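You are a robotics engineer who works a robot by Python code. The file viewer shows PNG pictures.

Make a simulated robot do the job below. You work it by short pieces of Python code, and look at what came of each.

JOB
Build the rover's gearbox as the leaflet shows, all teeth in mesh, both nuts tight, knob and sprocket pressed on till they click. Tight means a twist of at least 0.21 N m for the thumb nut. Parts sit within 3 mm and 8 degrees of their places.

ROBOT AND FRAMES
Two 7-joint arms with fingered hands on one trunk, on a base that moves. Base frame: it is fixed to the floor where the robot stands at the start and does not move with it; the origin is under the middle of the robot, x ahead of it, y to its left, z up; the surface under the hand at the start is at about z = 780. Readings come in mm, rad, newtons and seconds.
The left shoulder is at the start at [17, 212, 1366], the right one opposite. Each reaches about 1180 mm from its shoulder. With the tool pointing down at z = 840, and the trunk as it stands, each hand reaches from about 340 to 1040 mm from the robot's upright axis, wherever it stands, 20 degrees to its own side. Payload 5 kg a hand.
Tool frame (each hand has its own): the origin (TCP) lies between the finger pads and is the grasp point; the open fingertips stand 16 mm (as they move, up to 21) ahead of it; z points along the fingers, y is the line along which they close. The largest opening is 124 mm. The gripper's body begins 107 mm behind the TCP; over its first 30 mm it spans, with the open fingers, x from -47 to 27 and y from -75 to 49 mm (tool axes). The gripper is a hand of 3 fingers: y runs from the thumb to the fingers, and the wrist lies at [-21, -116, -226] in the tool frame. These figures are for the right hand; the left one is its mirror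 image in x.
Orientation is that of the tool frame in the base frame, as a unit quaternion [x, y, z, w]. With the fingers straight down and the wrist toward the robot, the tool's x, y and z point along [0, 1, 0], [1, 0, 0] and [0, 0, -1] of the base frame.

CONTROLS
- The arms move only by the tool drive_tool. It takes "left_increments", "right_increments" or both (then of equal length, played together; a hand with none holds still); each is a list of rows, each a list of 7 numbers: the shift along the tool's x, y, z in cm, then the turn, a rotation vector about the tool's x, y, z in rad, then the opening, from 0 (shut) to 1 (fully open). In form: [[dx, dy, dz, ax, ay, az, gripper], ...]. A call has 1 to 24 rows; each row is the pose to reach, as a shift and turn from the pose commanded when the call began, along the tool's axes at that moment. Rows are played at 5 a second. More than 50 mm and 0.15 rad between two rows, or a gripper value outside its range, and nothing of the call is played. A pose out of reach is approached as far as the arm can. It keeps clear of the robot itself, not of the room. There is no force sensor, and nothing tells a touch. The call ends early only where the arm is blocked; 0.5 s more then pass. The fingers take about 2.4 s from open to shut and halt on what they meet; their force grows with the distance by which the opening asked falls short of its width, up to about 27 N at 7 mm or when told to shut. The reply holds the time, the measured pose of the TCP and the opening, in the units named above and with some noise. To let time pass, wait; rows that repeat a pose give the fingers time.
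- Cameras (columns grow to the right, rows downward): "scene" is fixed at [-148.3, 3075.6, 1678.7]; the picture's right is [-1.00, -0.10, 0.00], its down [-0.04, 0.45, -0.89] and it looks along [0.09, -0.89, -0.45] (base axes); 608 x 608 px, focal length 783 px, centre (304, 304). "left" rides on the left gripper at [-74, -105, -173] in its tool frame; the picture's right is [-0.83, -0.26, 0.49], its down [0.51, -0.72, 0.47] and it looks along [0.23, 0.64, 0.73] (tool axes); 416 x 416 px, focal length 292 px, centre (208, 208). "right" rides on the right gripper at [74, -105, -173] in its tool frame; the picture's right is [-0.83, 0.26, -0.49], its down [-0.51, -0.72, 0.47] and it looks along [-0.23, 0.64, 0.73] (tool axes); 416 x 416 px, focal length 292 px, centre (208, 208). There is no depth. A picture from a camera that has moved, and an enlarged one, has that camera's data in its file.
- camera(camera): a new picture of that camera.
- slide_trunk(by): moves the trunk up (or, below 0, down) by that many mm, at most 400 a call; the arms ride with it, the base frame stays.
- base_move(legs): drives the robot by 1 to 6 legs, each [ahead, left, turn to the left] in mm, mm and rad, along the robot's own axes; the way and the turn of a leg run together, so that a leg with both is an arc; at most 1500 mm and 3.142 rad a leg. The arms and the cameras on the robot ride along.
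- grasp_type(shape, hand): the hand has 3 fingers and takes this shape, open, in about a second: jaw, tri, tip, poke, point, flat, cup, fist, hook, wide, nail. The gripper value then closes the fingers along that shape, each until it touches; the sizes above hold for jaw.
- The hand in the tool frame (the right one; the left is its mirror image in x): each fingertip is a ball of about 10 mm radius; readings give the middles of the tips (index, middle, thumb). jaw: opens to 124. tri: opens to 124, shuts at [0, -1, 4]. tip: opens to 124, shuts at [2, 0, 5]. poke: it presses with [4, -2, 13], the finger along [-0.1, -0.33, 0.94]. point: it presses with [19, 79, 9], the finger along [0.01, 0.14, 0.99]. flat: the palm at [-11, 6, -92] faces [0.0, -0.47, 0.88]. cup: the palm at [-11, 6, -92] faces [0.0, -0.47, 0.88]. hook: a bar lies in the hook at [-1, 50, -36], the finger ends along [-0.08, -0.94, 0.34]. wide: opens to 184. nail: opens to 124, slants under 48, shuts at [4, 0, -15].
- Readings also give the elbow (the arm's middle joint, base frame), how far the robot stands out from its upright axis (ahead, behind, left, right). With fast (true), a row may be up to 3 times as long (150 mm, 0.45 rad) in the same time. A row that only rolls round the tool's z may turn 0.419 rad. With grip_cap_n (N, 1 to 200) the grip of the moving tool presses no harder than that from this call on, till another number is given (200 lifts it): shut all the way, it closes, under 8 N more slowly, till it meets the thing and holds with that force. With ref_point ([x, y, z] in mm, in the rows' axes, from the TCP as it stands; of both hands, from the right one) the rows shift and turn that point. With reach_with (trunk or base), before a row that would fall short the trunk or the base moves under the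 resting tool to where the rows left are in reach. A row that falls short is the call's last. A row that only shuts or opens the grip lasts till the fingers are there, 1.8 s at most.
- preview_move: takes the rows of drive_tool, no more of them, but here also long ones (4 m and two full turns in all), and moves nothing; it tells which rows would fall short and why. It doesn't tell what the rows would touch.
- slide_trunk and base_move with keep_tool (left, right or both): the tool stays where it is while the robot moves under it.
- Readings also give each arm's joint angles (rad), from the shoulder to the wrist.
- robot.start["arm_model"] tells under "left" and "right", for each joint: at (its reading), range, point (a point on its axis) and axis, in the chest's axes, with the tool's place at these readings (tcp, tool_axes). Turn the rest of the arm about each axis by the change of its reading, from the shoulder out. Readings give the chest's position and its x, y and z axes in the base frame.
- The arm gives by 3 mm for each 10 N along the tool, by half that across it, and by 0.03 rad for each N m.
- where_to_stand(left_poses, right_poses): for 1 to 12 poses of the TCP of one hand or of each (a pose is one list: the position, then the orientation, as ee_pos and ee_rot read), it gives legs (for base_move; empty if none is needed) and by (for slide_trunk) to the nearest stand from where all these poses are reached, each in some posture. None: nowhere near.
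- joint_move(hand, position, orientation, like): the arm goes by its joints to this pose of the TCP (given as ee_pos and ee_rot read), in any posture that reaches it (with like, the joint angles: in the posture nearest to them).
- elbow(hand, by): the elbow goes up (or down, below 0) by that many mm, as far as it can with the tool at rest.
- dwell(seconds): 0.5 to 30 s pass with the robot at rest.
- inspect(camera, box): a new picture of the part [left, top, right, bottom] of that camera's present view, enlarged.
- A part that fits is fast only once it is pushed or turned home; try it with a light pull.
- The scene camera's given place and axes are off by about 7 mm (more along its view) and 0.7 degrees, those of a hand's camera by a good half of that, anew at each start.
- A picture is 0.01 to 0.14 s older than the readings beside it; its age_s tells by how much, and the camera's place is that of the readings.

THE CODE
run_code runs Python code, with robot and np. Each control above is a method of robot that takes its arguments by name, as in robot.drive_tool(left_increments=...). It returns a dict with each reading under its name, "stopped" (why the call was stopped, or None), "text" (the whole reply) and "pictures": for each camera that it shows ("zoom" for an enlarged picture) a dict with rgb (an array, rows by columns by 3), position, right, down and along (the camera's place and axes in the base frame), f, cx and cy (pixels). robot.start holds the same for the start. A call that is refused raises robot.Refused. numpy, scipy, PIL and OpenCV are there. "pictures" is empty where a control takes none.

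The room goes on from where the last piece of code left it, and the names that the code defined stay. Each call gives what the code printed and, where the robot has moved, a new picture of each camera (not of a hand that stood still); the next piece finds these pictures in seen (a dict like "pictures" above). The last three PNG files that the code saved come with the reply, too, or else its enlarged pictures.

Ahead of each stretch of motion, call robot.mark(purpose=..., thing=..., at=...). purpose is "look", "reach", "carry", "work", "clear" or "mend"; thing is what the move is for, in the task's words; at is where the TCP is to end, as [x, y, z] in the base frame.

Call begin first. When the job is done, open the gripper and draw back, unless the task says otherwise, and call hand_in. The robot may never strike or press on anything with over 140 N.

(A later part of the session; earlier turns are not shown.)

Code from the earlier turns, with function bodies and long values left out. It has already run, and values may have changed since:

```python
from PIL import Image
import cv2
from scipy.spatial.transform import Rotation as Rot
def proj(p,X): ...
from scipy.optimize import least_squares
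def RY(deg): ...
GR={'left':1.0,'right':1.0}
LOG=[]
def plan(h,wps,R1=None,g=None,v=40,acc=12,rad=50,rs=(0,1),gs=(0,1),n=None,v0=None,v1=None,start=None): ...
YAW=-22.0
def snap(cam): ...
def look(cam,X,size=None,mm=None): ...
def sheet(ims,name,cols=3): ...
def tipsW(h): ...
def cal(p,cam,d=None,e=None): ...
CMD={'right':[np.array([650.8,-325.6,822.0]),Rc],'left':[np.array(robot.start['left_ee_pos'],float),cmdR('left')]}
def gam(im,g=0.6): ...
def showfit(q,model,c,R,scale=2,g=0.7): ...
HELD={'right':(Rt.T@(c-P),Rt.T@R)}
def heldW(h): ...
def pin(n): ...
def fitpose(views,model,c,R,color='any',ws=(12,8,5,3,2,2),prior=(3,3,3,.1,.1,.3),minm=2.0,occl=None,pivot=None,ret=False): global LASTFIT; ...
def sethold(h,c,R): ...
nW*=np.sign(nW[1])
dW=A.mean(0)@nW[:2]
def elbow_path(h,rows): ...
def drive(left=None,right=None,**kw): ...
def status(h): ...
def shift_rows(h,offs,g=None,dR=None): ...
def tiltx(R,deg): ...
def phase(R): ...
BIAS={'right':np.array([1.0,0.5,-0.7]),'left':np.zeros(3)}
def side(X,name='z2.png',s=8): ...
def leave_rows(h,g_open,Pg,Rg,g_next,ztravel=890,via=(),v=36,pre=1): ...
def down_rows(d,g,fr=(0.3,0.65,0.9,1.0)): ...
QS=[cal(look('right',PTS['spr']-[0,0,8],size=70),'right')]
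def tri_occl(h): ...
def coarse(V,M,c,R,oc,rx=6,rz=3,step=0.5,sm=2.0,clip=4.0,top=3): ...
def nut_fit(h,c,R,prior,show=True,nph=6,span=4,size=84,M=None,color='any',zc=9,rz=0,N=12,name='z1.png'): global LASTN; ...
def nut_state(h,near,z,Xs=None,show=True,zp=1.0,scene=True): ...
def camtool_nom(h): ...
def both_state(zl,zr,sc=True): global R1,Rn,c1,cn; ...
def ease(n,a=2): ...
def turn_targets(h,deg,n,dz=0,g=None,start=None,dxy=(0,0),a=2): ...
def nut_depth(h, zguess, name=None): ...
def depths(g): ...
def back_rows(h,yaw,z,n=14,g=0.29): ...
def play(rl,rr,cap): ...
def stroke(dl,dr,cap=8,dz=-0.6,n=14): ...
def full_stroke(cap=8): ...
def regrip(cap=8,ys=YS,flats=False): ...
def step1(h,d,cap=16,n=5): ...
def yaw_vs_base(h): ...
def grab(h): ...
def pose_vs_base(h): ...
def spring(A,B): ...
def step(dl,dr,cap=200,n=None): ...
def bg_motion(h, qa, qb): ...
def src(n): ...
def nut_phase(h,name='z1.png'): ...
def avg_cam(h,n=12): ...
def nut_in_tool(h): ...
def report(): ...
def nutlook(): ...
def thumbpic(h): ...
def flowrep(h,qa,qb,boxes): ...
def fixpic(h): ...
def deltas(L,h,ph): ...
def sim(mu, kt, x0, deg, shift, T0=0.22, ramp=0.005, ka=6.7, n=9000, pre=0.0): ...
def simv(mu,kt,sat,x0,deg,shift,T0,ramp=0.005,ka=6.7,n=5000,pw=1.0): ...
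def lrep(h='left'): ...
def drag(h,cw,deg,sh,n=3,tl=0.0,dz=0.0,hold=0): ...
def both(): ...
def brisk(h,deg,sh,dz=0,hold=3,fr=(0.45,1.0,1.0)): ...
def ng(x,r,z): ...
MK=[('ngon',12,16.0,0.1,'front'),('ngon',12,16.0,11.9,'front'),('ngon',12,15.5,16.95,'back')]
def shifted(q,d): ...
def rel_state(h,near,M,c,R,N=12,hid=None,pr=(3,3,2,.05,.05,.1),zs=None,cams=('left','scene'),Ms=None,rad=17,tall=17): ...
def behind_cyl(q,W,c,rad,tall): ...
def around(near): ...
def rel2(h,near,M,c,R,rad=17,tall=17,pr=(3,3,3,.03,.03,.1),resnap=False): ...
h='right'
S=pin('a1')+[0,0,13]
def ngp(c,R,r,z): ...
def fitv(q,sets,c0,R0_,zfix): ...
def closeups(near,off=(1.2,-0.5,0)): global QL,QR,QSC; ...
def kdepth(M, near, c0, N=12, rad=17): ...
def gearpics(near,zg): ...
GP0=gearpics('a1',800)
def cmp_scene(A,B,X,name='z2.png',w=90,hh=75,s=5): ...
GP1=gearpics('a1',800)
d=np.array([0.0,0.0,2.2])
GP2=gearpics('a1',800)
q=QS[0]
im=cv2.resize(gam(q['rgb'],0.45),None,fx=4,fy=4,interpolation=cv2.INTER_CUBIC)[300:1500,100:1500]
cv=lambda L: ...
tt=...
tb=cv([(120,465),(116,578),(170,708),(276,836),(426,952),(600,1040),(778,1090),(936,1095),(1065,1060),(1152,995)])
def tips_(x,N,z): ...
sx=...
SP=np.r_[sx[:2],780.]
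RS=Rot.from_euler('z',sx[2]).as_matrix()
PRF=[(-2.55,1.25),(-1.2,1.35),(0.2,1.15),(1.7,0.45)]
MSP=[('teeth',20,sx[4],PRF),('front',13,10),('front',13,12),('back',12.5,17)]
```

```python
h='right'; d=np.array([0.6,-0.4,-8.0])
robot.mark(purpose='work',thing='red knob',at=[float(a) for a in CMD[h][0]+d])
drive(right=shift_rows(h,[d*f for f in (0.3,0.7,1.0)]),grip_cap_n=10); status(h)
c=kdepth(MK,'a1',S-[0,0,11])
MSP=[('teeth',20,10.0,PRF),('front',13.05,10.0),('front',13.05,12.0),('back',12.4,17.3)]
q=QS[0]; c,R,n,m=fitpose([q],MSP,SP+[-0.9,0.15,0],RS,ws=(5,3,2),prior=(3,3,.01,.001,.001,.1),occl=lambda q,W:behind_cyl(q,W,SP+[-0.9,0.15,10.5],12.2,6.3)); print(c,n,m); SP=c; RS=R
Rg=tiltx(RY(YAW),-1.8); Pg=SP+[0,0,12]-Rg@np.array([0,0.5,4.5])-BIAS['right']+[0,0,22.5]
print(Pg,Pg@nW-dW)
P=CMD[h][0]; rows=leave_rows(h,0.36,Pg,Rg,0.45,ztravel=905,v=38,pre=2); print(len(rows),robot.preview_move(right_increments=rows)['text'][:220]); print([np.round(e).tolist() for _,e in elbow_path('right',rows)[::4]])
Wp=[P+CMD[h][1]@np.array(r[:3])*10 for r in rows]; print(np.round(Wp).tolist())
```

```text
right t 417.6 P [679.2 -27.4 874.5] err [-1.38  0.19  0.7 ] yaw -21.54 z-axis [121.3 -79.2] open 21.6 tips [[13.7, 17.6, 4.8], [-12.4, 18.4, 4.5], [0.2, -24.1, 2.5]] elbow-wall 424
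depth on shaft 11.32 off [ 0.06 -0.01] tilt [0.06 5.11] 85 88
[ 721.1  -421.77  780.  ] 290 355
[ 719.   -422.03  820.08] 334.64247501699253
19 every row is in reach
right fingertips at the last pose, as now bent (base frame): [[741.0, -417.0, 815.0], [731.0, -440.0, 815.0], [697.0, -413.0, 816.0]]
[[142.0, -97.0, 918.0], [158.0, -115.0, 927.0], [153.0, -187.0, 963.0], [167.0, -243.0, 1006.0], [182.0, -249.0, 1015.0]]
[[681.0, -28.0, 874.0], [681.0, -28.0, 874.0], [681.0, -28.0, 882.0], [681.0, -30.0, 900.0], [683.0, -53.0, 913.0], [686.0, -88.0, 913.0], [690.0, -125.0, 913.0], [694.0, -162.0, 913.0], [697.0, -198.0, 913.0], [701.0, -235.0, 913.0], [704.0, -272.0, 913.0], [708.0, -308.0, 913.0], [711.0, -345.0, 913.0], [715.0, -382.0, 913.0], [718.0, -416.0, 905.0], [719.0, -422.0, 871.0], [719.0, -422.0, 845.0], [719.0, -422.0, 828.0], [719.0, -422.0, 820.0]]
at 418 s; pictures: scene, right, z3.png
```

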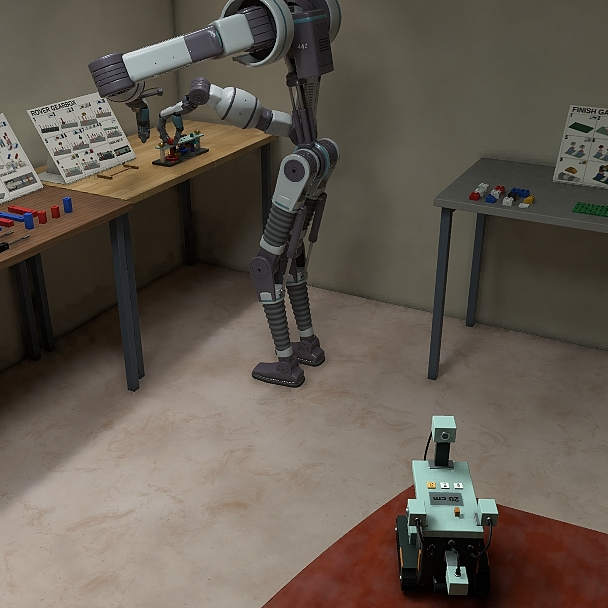

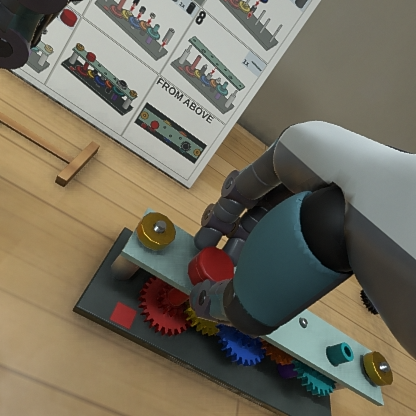

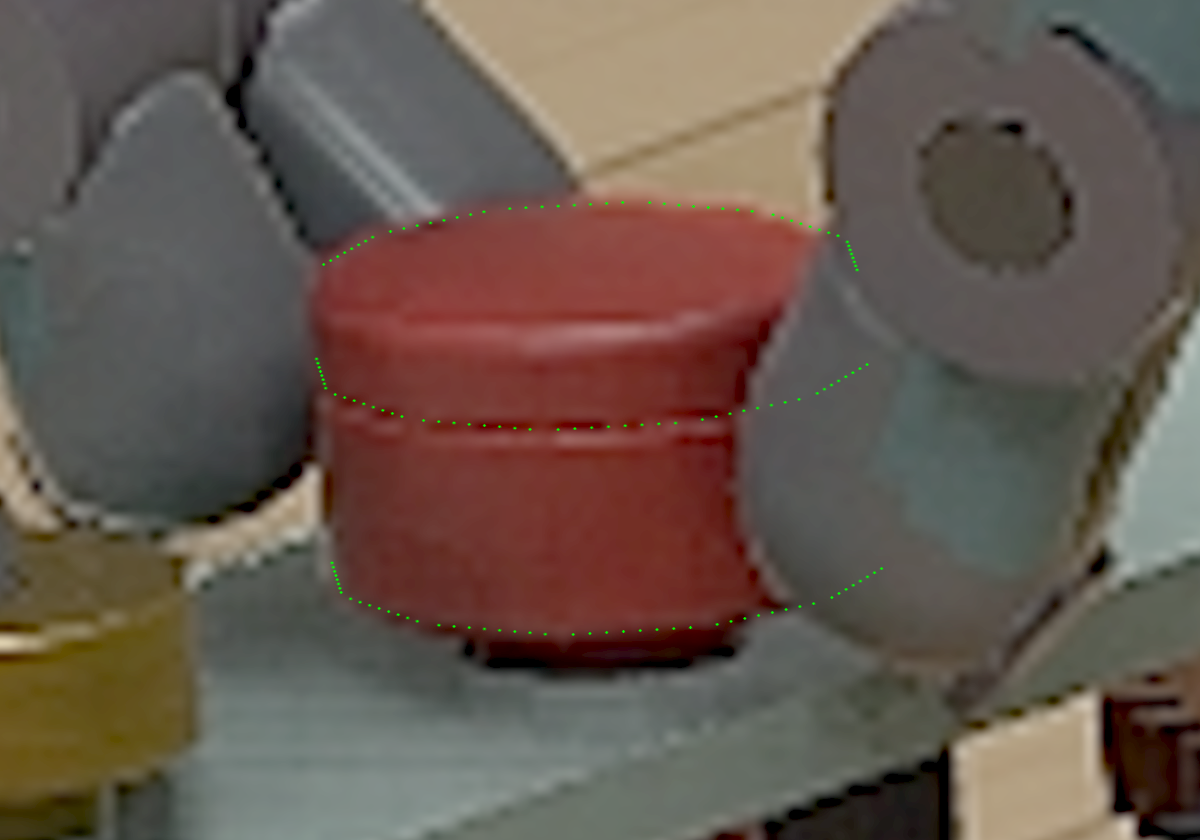

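```python
h='right'; P=CMD[h][0]; GR[h]=0.36
rows=[[0,0,0,0,0,0,0.36]]*2+plan(h,[(P[0],P[1],915),(700,-230,908),(Pg[0],Pg[1]+4,862),Pg],Rg,0.45,start=CMD[h],v=38,acc=10,rad=30,rs=(0.1,0.85),gs=(0.1,0.8))
print(len(rows),robot.preview_move(right_increments=rows)['text'][:30])
robot.mark(purpose='reach',thing='sprocket',at=[float(a) for a in Pg])
drive(right=rows,grip_cap_n=8); status(h)
def spr_fit(h,c,R,prior,span=4,size=116,nph=6,name='z1.png',rz=0):
    q=cal(look(h,c+[0,0,9],size=size),h); o1=tri_occl(h); best=None; cand=[]
    for ph in np.arange(nph)/nph*2*np.pi/20:
        Rp=R@Rot.from_euler('z',ph).as_matrix(); oc=lambda q,W:o1(q,W)|behind_cyl(q,W,c+[0,0,10.5],12.2,6.3)
        cand+=[(s,c+d,Rp) for d,s in coarse([q],MSP,c,Rp,oc,span,rz,0.33,top=1)]
    for s,cc,Rp in sorted(cand,key=lambda x:-x[0])[:2]:
        oc=lambda q,W:o1(q,W)|(behind_cyl(q,W,cc+[0,0,10.5],12.6,6.3)&(np.linalg.norm((W-cc)[:,:2],axis=1)>15))
        r=fitpose([q],MSP,cc,Rp,ws=(4,3,2,2),prior=prior,occl=oc)
        if best is None or r[2]>best[2]: best=r
    c,R,n,m=best; print('fit',c,'tilt',R[:2,2]*1000,'phase %.1f'%(phase(R)%18),n,m); sheet([showfit(q,MSP,c,R,2,.45)],name); return c,R
snap(h); c,R=spr_fit(h,SP,RS,(4,4,.05,.002,.002,.1),span=5)
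P,Rt=camtool_nom(h); print('in tool',Rt.T@(c-P))
GP1=gearpics('a1',800); cmp_scene(GP0['scene'],GP1['scene'],pin('a1')-[0,0,28])
```

```text
18 every row is in reach
right fi
right t 422.6 P [ 719.  -422.4  821.7] err [-0.   -0.37  1.62] yaw -21.76 z-axis [ 30.1 -15.9] open 53.5 tips [[11.9, 37.1, 5.3], [-12.6, 36.3, 5.0], [-0.2, -38.0, 4.0]] elbow-wall 300
fit [ 719.34 -422.84  780.01] tilt [-0.44  0.53] phase 14.4 290 316
in tool [ 0.9   0.17 40.83]
at 423 s; pictures: scene, right, z1.png, z2.png
```

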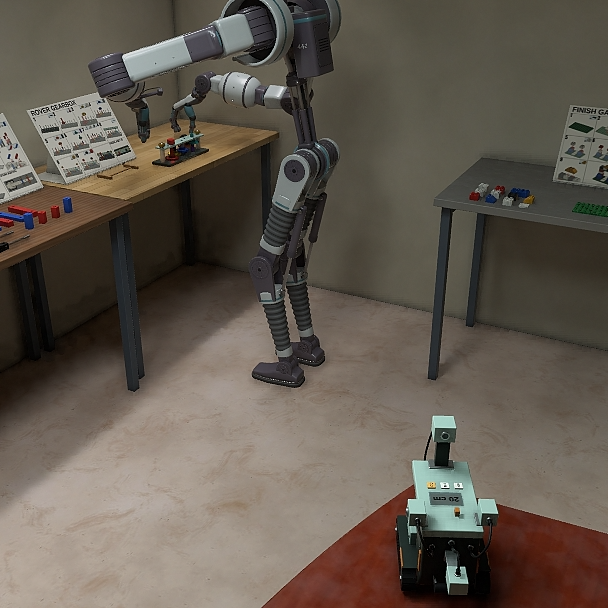

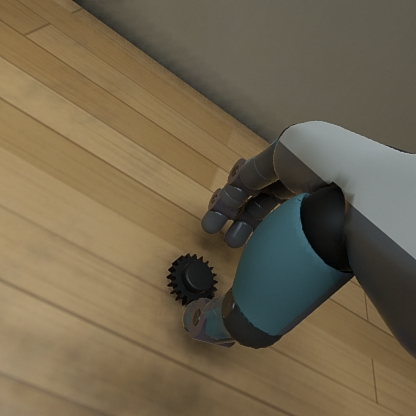

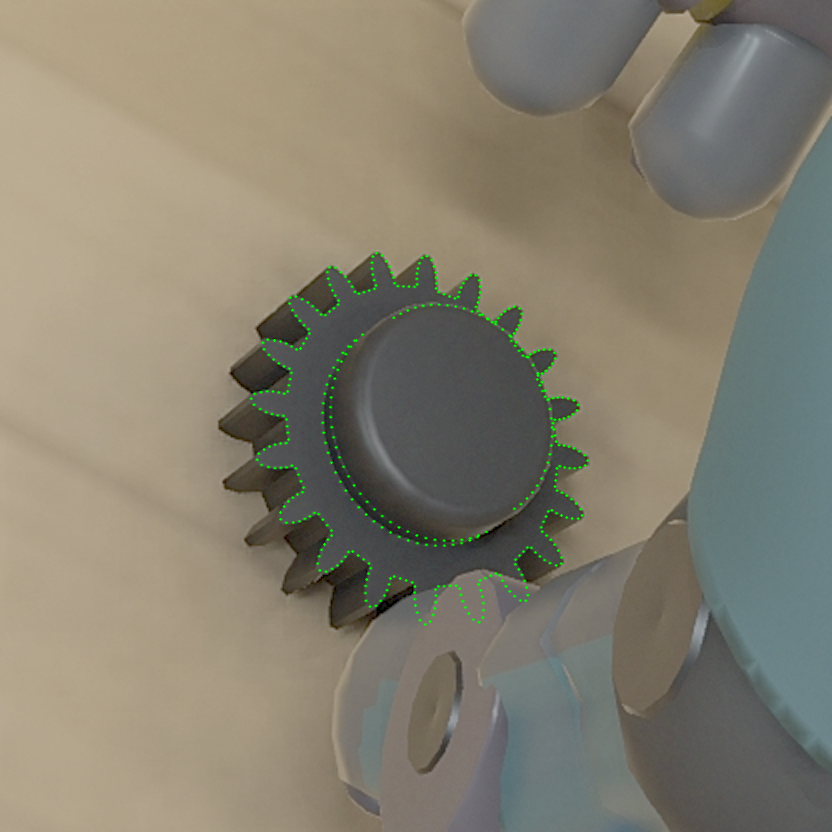

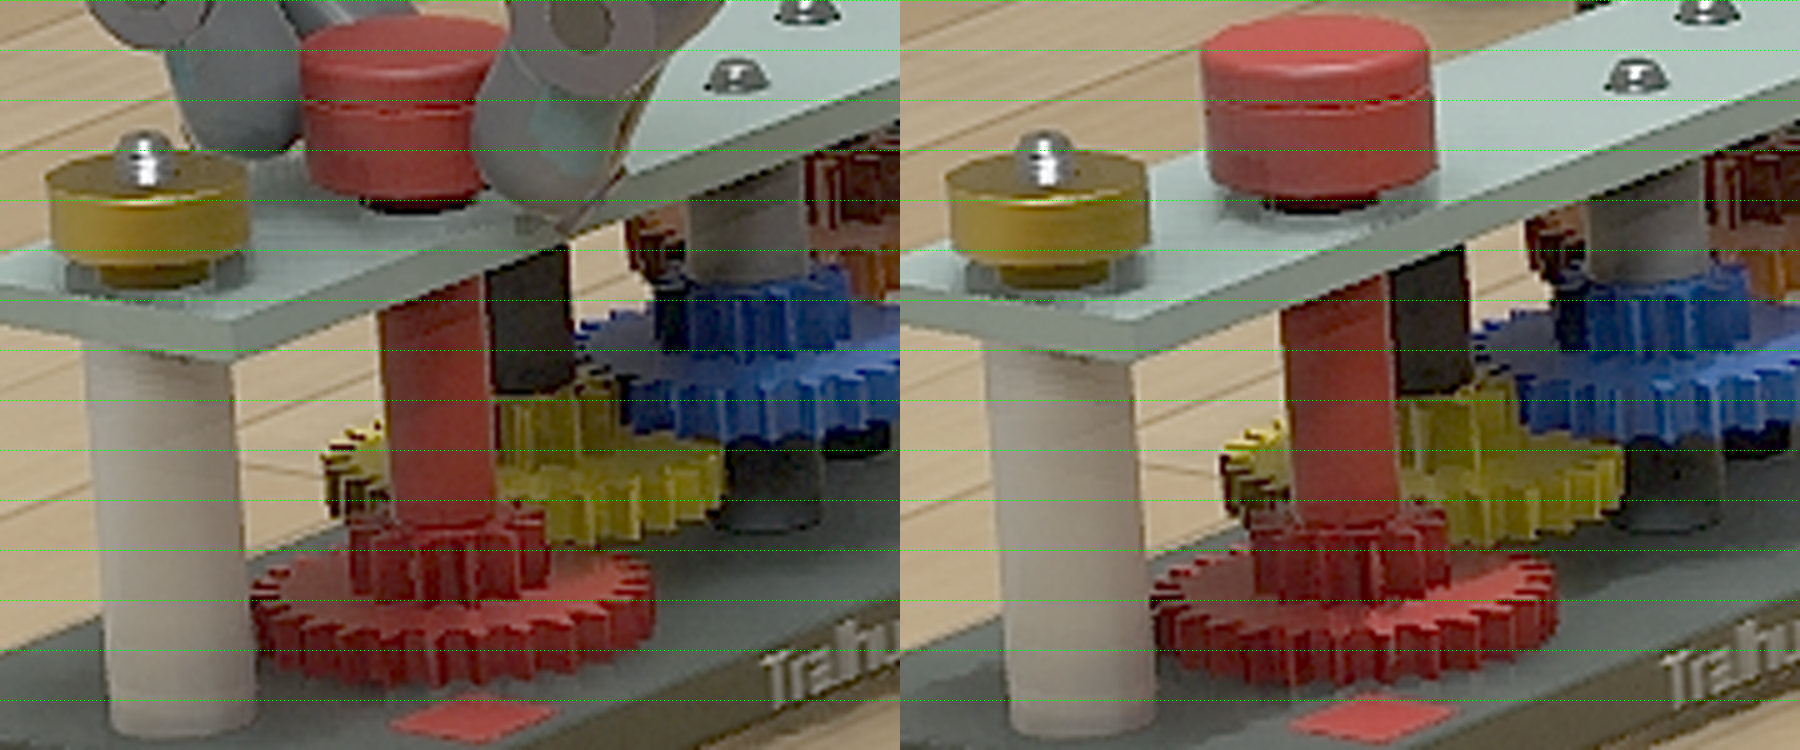

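```python
t=Rt.T@(c-P); d=t-np.array([0.2,0.3,15.2])
robot.mark(purpose='reach',thing='sprocket',at=[float(a) for a in CMD[h][0]+CMD[h][1]@d])
rows=down_rows(d,0.45); rows+= [rows[-1]]
drive(right=rows,grip_cap_n=8); status(h)
snap(h); c,R=spr_fit(h,c,R,(4,4,.3,.03,.03,.1),span=3); sethold(h,c,R); print('zt',tipsW(h)[:,2]-780); side(c,'z2.png')
```

```text
right t 425.2 P [ 720.1 -421.5  797.4] err [0.21 0.13 2.94] yaw -21.76 z-axis [ 30.1 -15.9] open 29.9 tips [[12.0, 23.0, 4.6], [-11.7, 21.0, 5.2], [0.1, -32.0, 4.3]] elbow-wall 309
fit [ 718.06 -420.25  780.11] tilt [-1.69  5.69] phase 11.4 231 257
in tool [ 0.46 -2.94 17.2 ] [   1.08   30.11 -999.55]
zt [13.54 12.95 12.02]
at 425 s; pictures: scene, right, z1.png, z2.png
```

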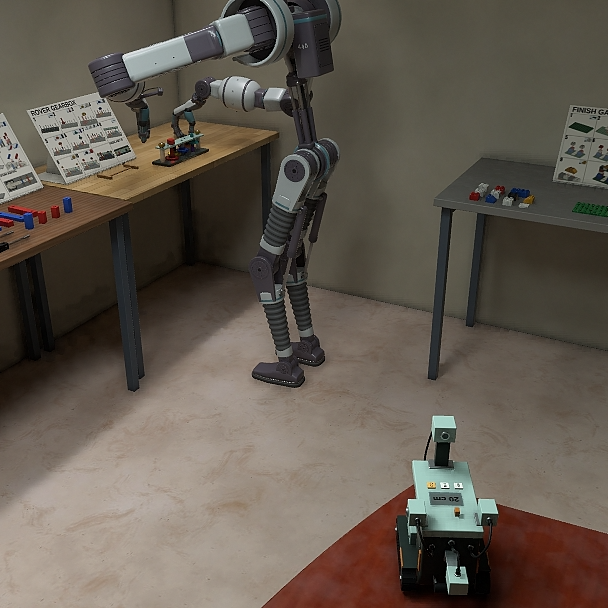

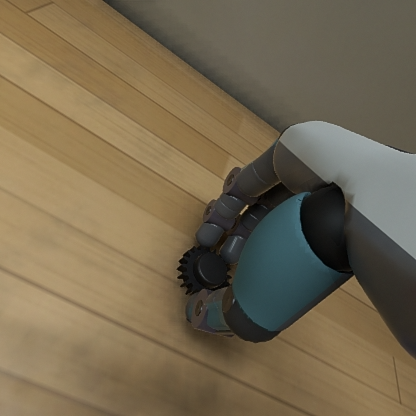

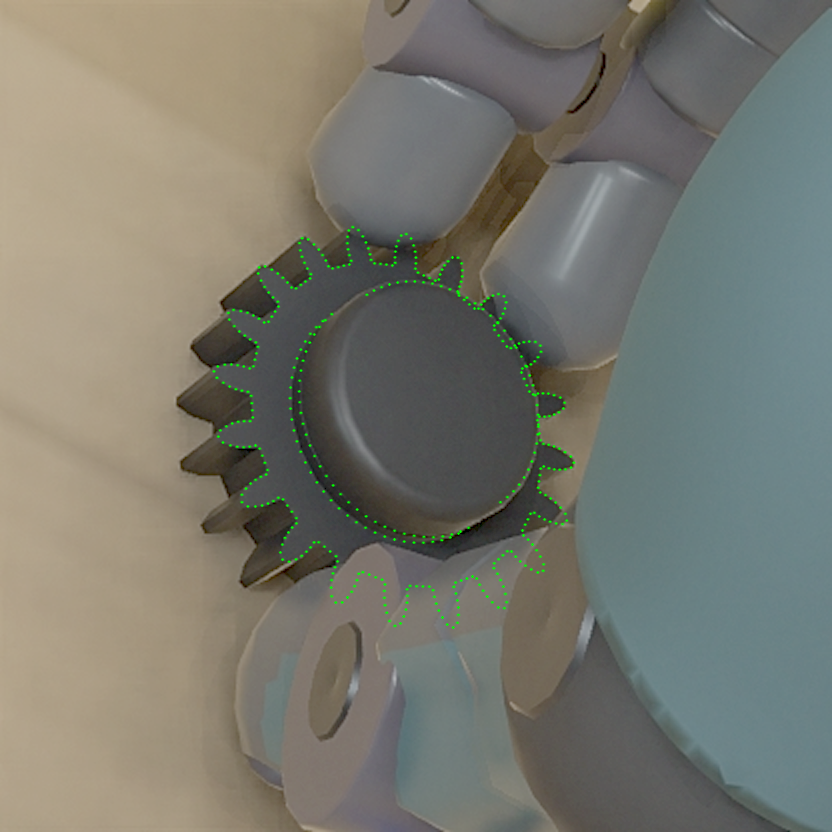

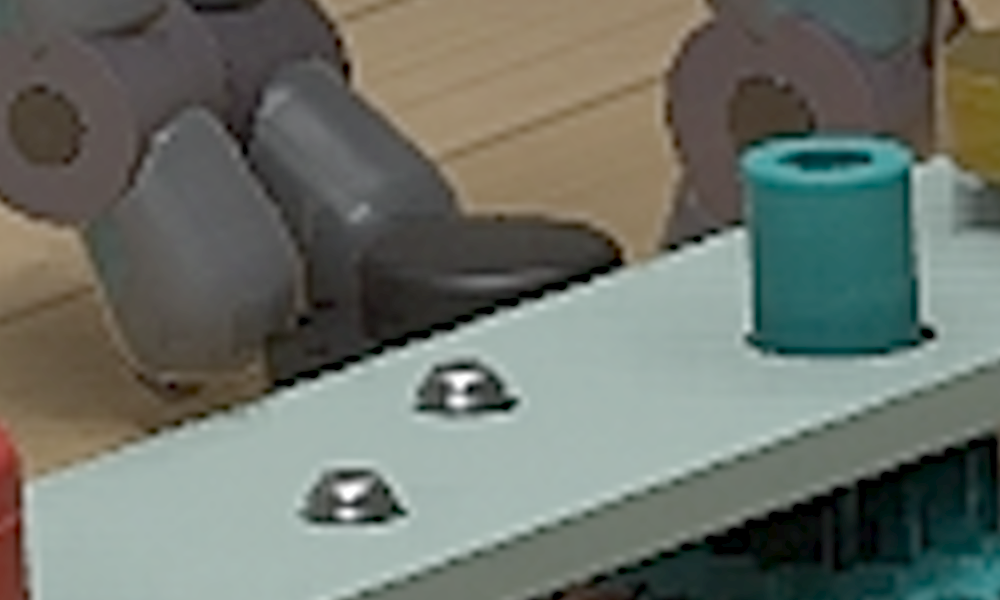

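```python
d=np.array([0,0,10.5]); H0=HELD[h][0].copy()
robot.mark(purpose='carry',thing='sprocket',at=[float(a) for a in CMD[h][0]+d])
drive(right=shift_rows(h,[d*f for f in (0.25,0.6,1.0)]),grip_cap_n=7); status(h)
snap(h); c,R=heldW(h); c,R=spr_fit(h,c,R,(3,3,2,.08,.08,.1),span=3,rz=2); sethold(h,c,R); print('slip',HELD[h][0]-H0)
snap('left'); ql=cal(look('left',c+[0,0,8]),'left'); Image.fromarray(showfit(ql,MSP,c,R,2,.5)).save('z2.png')
```

```text
right t 426.3 P [ 719.3 -422.   803.1] err [-0.59 -0.37 -1.86] yaw -21.76 z-axis [ 31.2 -17.5] open 23.6 tips [[12.8, 18.3, 3.2], [-12.4, 17.0, 4.9], [1.1, -24.1, 3.2]] elbow-wall 309
fit [ 717.83 -418.51  782.79] tilt [ 5.11 57.17] phase 7.2 204 230
in tool [ 2.79 -3.38 20.19] [  50.29   18.95 -998.55]
slip [ 2.33 -0.43  2.99]
at 426 s; pictures: scene, right, z1.png, z2.png
```

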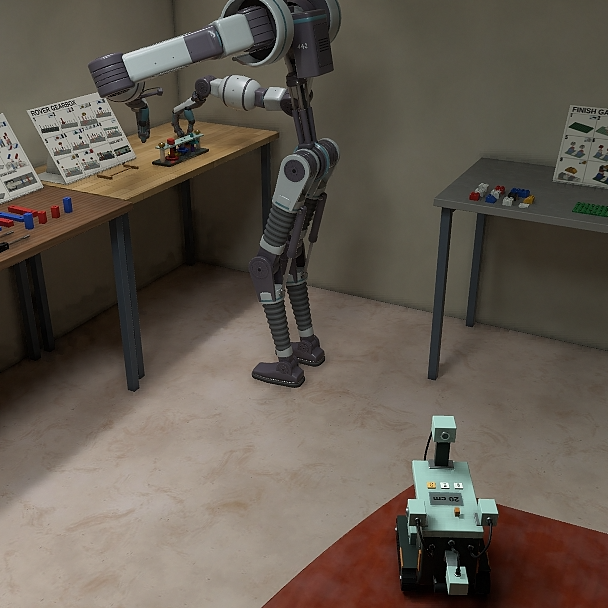

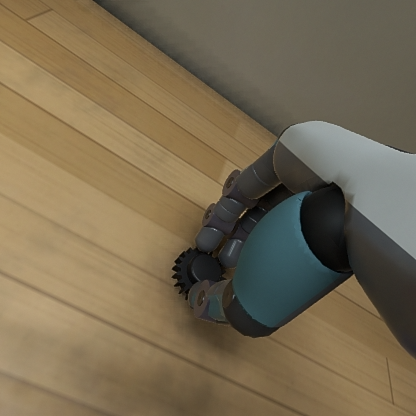

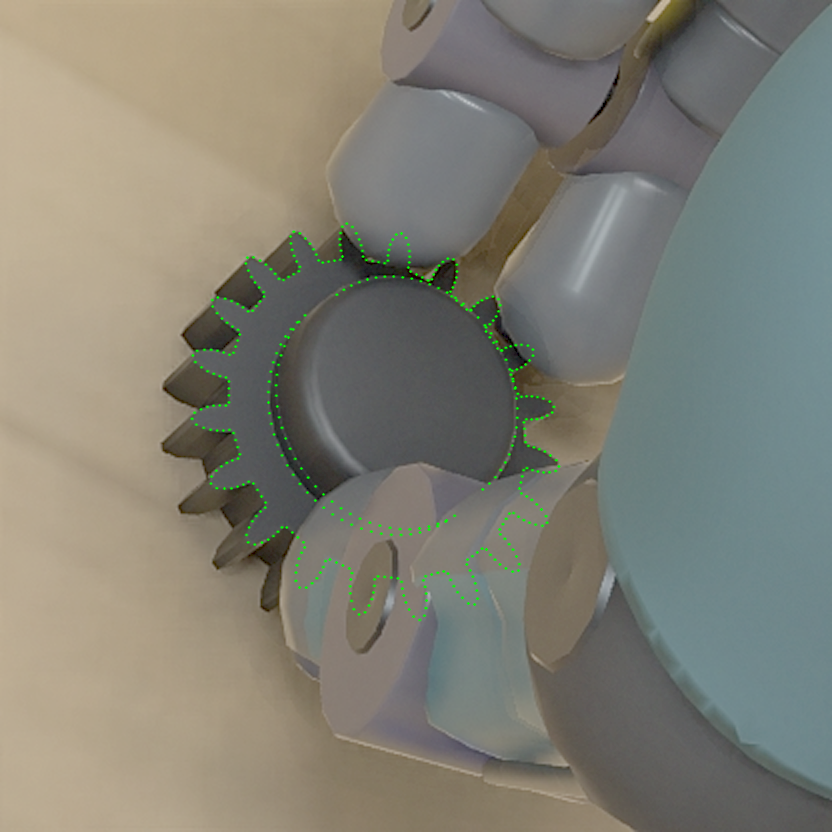

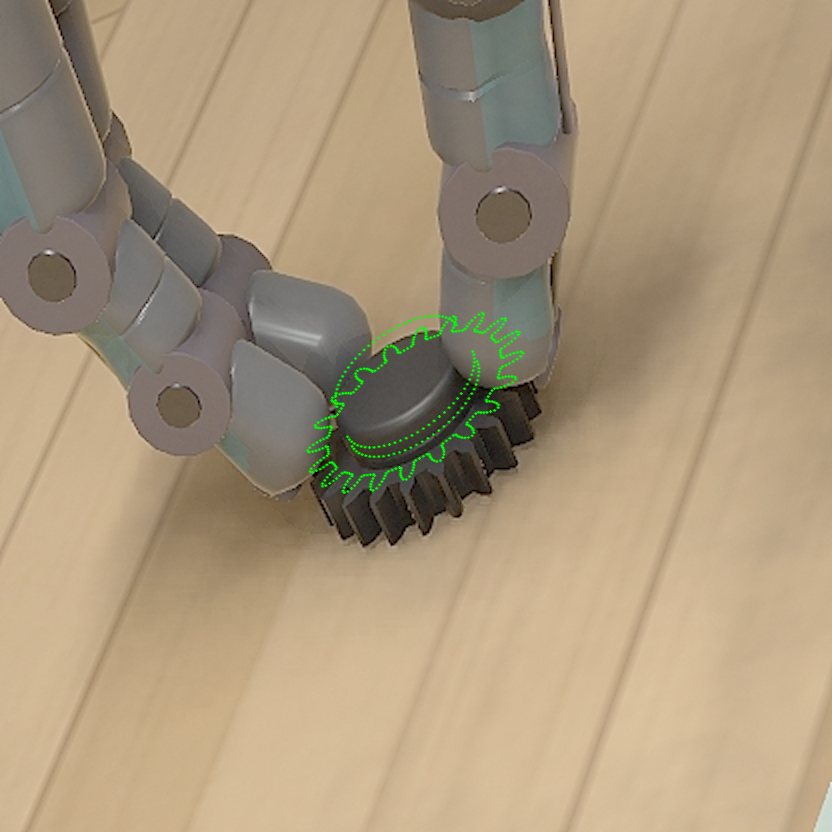

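```python
for L in LOG:
    for hh in ('right','left'):
        if L.get(hh+'_shape')=='nail' and hh+'_ee_pos' in L:
            print(hh[0],L['time_s'],L[hh+'_ee_pos'],L[hh+'_opening'],L[hh+'_fingertips'])
```

```text
-57.3], [3.4, -25.1, -17.2]]
l 125.5 [843.1, 337.3, 800.5] 34.2 [[-3.7, 27.3, -15.4], [13.3, -3.7, -56.6], [-3.9, -27.0, -16.5]]
r 128.0 [601.2, -418.3, 904.6] 27.4 [[4.2, 23.4, -14.0], [-13.5, -5.2, -57.3], [3.4, -25.1, -17.2]]
l 128.0 [844.9, 336.3, 785.2] 21.2 [[-4.8, 18.0, -14.5], [12.5, -5.0, -64.6], [-2.7, -22.8, -16.8]]
r 129.3 [601.4, -418.2, 904.5] 27.4 [[4.2, 23.4, -14.0], [-13.5, -5.2, -57.3], [3.4, -25.1, -17.2]]
l 129.3 [844.5, 338.5, 797.4] 18.4 [[-5.2, 18.8, -14.2], [12.4, -3.0, -70.2], [-2.9, -21.4, -16.3]]
r 134.1 [601.5, -418.3, 904.6] 27.4 [[4.2, 23.4, -14.0], [-13.5, -5.2, -57.3], [3.4, -25.1, -17.2]]
l 134.1 [654.3, -129.3, 872.0] 18.4 [[-5.2, 18.8, -14.2], [12.6, -2.9, -71.3], [-2.9, -21.4, -16.3]]
r 135.6 [601.5, -418.2, 904.5] 27.4 [[4.2, 23.4, -14.0], [-13.5, -5.2, -57.3], [3.4, -25.1, -17.2]]
l 135.6 [654.3, -127.6, 857.4] 19.3 [[-4.6, 17.0, -14.5], [12.5, -2.8, -69.3], [-2.9, -21.4, -16.3]]
r 137.4 [601.4, -418.2, 904.7] 27.4 [[4.2, 23.4, -14.0], [-13.5, -5.2, -57.3], [3.4, -25.1, -17.2]]
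l 137.4 [653.3, -128.3, 828.7] 18.1 [[-5.8, 17.6, -14.0], [12.6, -3.6, -65.5], [-2.9, -21.4, -16.3]]
r 141.8 [568.3, -254.7, 816.9] 27.4 [[4.2, 23.4, -14.0], [-13.5, -5.2, -57.3], [3.4, -25.1, -17.2]]
l 141.8 [649.9, 133.9, 839.6] 30.5 [[-4.1, 25.8, -14.4], [12.9, -4.1, -57.0], [-3.0, -25.5, -17.0]]
r 144.2 [568.1, -254.9, 797.8] 11.6 [[5.1, 13.7, -13.9], [-13.1, -4.0, -64.5], [2.4, -19.6, -17.0]]
l 144.2 [649.7, 133.9, 839.5] 30.5 [[-4.1, 25.8, -14.4], [12.9, -4.1, -57.0], [-3.0, -25.5, -17.0]]
r 146.9 [623.6, -165.7, 883.3] 11.2 [[5.2, 13.6, -14.1], [-13.2, -3.1, -69.1], [2.4, -19.6, -17.0]]
l 146.9 [649.8, 133.9, 839.6] 30.5 [[-4.1, 25.8, -14.4], [12.9, -4.1, -57.0], [-3.0, -25.5, -17.0]]
r 148.2 [624.9, -165.4, 867.8] 11.2 [[5.2, 13.6, -14.1], [-13.2, -3.1, -69.1], [2.4, -19.6, -17.0]]
l 148.2 [649.7, 133.9, 839.4] 30.5 [[-4.1, 25.8, -14.4], [12.9, -4.1, -57.0], [-3.0, -25.5, -17.0]]
r 149.6 [624.3, -166.1, 830.8] 11.2 [[5.2, 13.6, -14.1], [-13.2, -3.1, -69.1], [2.4, -19.6, -17.0]]
l 149.6 [649.7, 133.9, 839.5] 30.5 [[-4.1, 25.8, -14.4], [12.9, -4.1, -57.0], [-3.0, -25.5, -17.0]]
r 153.5 [548.4, -334.3, 823.2] 26.7 [[4.4, 22.7, -14.9], [-13.2, -4.0, -57.3], [2.6, -24.6, -16.0]]
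l 153.5 [650.0, 134.1, 839.8] 30.5 [[-4.1, 25.8, -14.4], [12.9, -4.1, -57.0], [-3.0, -25.5, -17.0]]
r 156.1 [548.1, -336.5, 802.9] 9.0 [[6.4, 13.6, -14.0], [-11.3, -4.1, -62.4], [3.7, -18.4, -17.2]]
l 156.1 [650.0, 134.2, 839.6] 30.5 [[-4.1, 25.8, -14.4], [12.9, -4.1, -57.0], [-3.0, -25.5, -17.0]]
r 157.1 [547.6, -336.9, 819.6] 8.0 [[6.0, 12.5, -13.9], [-12.1, -3.9, -71.3], [3.4, -18.0, -15.6]]
l 157.1 [649.9, 134.2, 839.7] 30.5 [[-4.1, 25.8, -14.4], [12.9, -4.1, -57.0], [-3.0, -25.5, -17.0]]
r 160.2 [625.9, -164.0, 889.2] 7.9 [[6.0, 12.5, -13.9], [-12.1, -3.9, -71.3], [3.4, -18.0, -15.6]]
l 160.2 [650.1, 134.2, 839.7] 30.5 [[-4.1, 25.8, -14.4], [12.9, -4.1, -57.0], [-3.0, -25.5, -17.0]]
r 161.5 [625.4, -166.3, 874.5] 7.9 [[6.0, 12.5, -13.9], [-12.1, -3.9, -71.3], [3.4, -18.0, -15.6]]
l 161.5 [649.9, 134.2, 839.4] 30.5 [[-4.1, 25.8, -14.4], [12.9, -4.1, -57.0], [-3.0, -25.5, -17.0]]
r 163.2 [624.6, -166.5, 853.8] 7.9 [[6.0, 12.5, -13.9], [-12.1, -3.9, -71.3], [3.4, -18.0, -15.6]]
l 163.2 [649.9, 134.2, 839.5] 30.5 [[-4.1, 25.8, -14.4], [12.9, -4.1, -57.0], [-3.0, -25.5, -17.0]]
r 166.5 [743.3, -233.0, 839.5] 29.2 [[4.7, 25.7, -13.2], [-11.8, -5.1, -56.4], [2.8, -24.9, -16.0]]
l 166.5 [650.1, 134.1, 839.7] 30.5 [[-4.1, 25.8, -14.4], [12.9, -4.1, -57.0], [-3.0, -25.5, -17.0]]
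r 169.1 [743.6, -234.3, 814.1] 12.7 [[6.1, 14.1, -14.3], [-12.4, -4.8, -64.7], [3.2, -20.3, -17.6]]
l 169.1 [651.3, 135.1, 815.0] 13.8 [[-5.9, 13.6, -14.9], [13.5, -5.4, -62.7], [-2.9, -20.0, -17.5]]
r 172.0 [613.1, -216.7, 917.0] 11.7 [[6.1, 14.1, -14.3], [-11.6, -3.3, -71.1], [3.2, -20.3, -17.6]]
l 172.0 [708.5, 20.1, 917.2] 13.1 [[-5.9, 13.6, -14.9], [12.8, -2.8, -70.4], [-2.8, -19.0, -15.9]]
r 173.6 [612.6, -216.2, 897.3] 11.7 [[6.1, 14.1, -14.3], [-11.6, -3.3, -71.1], [2.3, -19.8, -16.8]]
l 173.6 [709.6, 20.5, 898.8] 12.8 [[-5.9, 13.6, -14.9], [12.8, -2.8, -70.4], [-4.1, -19.3, -16.5]]
r 175.2 [614.0, -217.5, 874.5] 11.6 [[6.1, 14.1, -14.3], [-11.6, -3.3, -71.1], [3.3, -20.5, -17.1]]
l 175.2 [706.6, 19.2, 876.3] 13.0 [[-4.8, 15.3, -14.7], [12.8, -2.8, -70.4], [-4.0, -19.6, -17.5]]
r 176.6 [612.8, -216.0, 847.2] 11.6 [[6.1, 14.1, -14.3], [-11.6, -3.3, -71.1], [3.3, -20.5, -17.1]]
l 176.6 [706.6, 19.2, 848.0] 13.1 [[-5.2, 14.6, -14.0], [12.8, -2.8, -70.4], [-4.0, -19.6, -17.5]]
r 180.8 [501.0, -389.2, 807.0] 28.7 [[3.9, 24.3, -15.7], [-12.6, -4.0, -56.6], [2.7, -25.4, -15.8]]
l 180.8 [858.1, 139.7, 861.8] 36.4 [[-4.4, 28.3, -13.4], [13.6, -4.3, -57.3], [-3.0, -28.2, -16.4]]
r 183.2 [501.9, -389.7, 788.4] 11.5 [[5.9, 12.7, -15.6], [-13.1, -4.9, -60.5], [2.8, -18.8, -17.0]]
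l 183.2 [858.0, 139.6, 861.7] 36.4 [[-4.4, 28.3, -13.4], [13.6, -4.3, -57.3], [-3.0, -28.2, -16.4]]
r 187.3 [680.5, -72.6, 873.9] 8.4 [[6.0, 12.7, -13.9], [-13.1, -4.8, -68.8], [2.8, -18.8, -17.0]]
l 187.3 [858.0, 139.6, 862.1] 36.4 [[-4.4, 28.3, -13.4], [13.6, -4.3, -57.3], [-3.0, -28.2, -16.4]]
r 188.6 [678.2, -73.4, 859.6] 8.4 [[6.0, 12.7, -13.9], [-13.1, -4.8, -68.8], [2.8, -18.8, -17.0]]
l 188.6 [857.9, 139.7, 861.7] 36.4 [[-4.4, 28.3, -13.4], [13.6, -4.3, -57.3], [-3.0, -28.2, -16.4]]
r 189.9 [679.0, -72.8, 833.5] 8.3 [[6.0, 12.7, -13.9], [-13.1, -4.8, -68.8], [2.8, -18.8, -17.0]]
l 189.9 [857.9, 139.6, 861.9] 36.4 [[-4.4, 28.3, -13.4], [13.6, -4.3, -57.3], [-3.0, -28.2, -16.4]]
r 194.9 [571.3, -498.4, 800.1] 27.9 [[4.1, 23.9, -15.2], [-12.6, -4.1, -57.3], [3.5, -25.5, -16.6]]
l 194.9 [858.1, 139.6, 862.0] 36.4 [[-4.4, 28.3, -13.4], [13.6, -4.3, -57.3], [-3.0, -28.2, -16.4]]
r 197.4 [570.3, -496.7, 779.6] 11.2 [[6.4, 12.3, -15.0], [-12.3, -5.5, -63.2], [3.1, -17.8, -16.5]]
l 197.4 [857.9, 139.6, 861.8] 36.4 [[-4.4, 28.3, -13.4], [13.6, -4.3, -57.3], [-3.0, -28.2, -16.4]]
r 201.4 [652.1, -98.7, 865.0] 10.9 [[6.4, 12.3, -15.0], [-11.8, -4.1, -68.3], [3.1, -17.8, -16.5]]
l 201.4 [857.9, 139.7, 861.6] 36.4 [[-4.4, 28.3, -13.4], [13.6, -4.3, -57.3], [-3.0, -28.2, -16.4]]
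r 202.8 [651.0, -96.6, 850.0] 9.4 [[5.5, 14.2, -13.8], [-11.8, -4.1, -68.3], [3.1, -17.8, -16.5]]
l 202.8 [858.0, 139.6, 861.7] 36.4 [[-4.4, 28.3, -13.4], [13.6, -4.3, -57.3], [-3.0, -28.2, -16.4]]
r 203.9 [651.9, -98.4, 834.8] 8.0 [[5.4, 12.8, -13.8], [-11.8, -4.1, -68.3], [3.1, -17.8, -16.5]]
l 203.9 [858.0, 139.6, 861.8] 36.4 [[-4.4, 28.3, -13.4], [13.6, -4.3, -57.3], [-3.0, -28.2, -16.4]]
r 208.4 [454.9, -332.2, 791.1] 27.2 [[4.2, 23.8, -14.3], [-12.2, -5.1, -56.7], [3.7, -23.6, -16.1]]
l 208.4 [858.1, 139.6, 861.9] 36.4 [[-4.4, 28.3, -13.4], [13.6, -4.3, -57.3], [-3.0, -28.2, -16.4]]
r 210.6 [454.9, -331.1, 776.0] 10.5 [[4.9, 12.8, -14.9], [-11.5, -5.4, -60.9], [2.6, -18.4, -16.7]]
l 210.6 [857.9, 139.7, 861.6] 36.4 [[-4.4, 28.3, -13.4], [13.6, -4.3, -57.3], [-3.0, -28.2, -16.4]]
r 214.1 [649.8, -137.4, 862.4] 8.0 [[5.2, 11.9, -14.5], [-11.4, -3.5, -68.0], [2.6, -16.9, -15.9]]
l 214.1 [858.0, 139.7, 861.9] 36.4 [[-4.4, 28.3, -13.4], [13.6, -4.3, -57.3], [-3.0, -28.2, -16.4]]
r 215.7 [650.3, -137.5, 851.9] 8.0 [[5.2, 11.9, -14.5], [-11.4, -3.5, -68.0], [2.6, -16.9, -15.9]]
l 215.7 [857.9, 139.6, 861.8] 36.4 [[-4.4, 28.3, -13.4], [13.6, -4.3, -57.3], [-3.0, -28.2, -16.4]]
r 216.4 [650.5, -138.0, 846.1] 8.0 [[5.2, 11.9, -14.5], [-11.4, -3.5, -68.0], [2.6, -16.9, -15.9]]
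l 216.4 [858.0, 139.7, 861.8] 36.4 [[-4.4, 28.3, -13.4], [13.6, -4.3, -57.3], [-3.0, -28.2, -16.4]]
r 220.7 [922.6, -223.1, 849.2] 74.3 [[0.0, 47.1, 4.8], [-12.5, -3.2, -57.0], [-0.3, -48.2, 4.3]]
l 220.7 [858.1, 139.7, 861.9] 36.4 [[-4.4, 28.3, -13.4], [13.6, -4.3, -57.3], [-3.0, -28.2, -16.4]]
r 222.8 [922.1, -224.1, 848.6] 74.3 [[0.0, 47.1, 4.8], [-12.5, -3.2, -57.0], [-0.3, -48.2, 4.3]]
l 222.8 [857.2, 140.3, 860.6] 36.4 [[-4.4, 28.3, -13.4], [13.6, -4.3, -57.3], [-3.0, -28.2, -16.4]]
r 223.7 [921.4, -223.1, 849.6] 74.3 [[0.0, 47.1, 4.8], [-12.5, -3.2, -57.0], [-0.3, -48.2, 4.3]]
at 426 s; pictures: none, as the robot has not moved
```

```python
side(c,'z2.png'); ql=cal(look('left',c+[0,0,8]),'left'); Image.fromarray(cv2.resize(gam(ql['rgb'][100:320,80:330],0.5),None,fx=5,fy=5,interpolation=cv2.INTER_CUBIC)).save('z1.png')
```

```text
at 426 s; pictures: z2.png, z1.png
```

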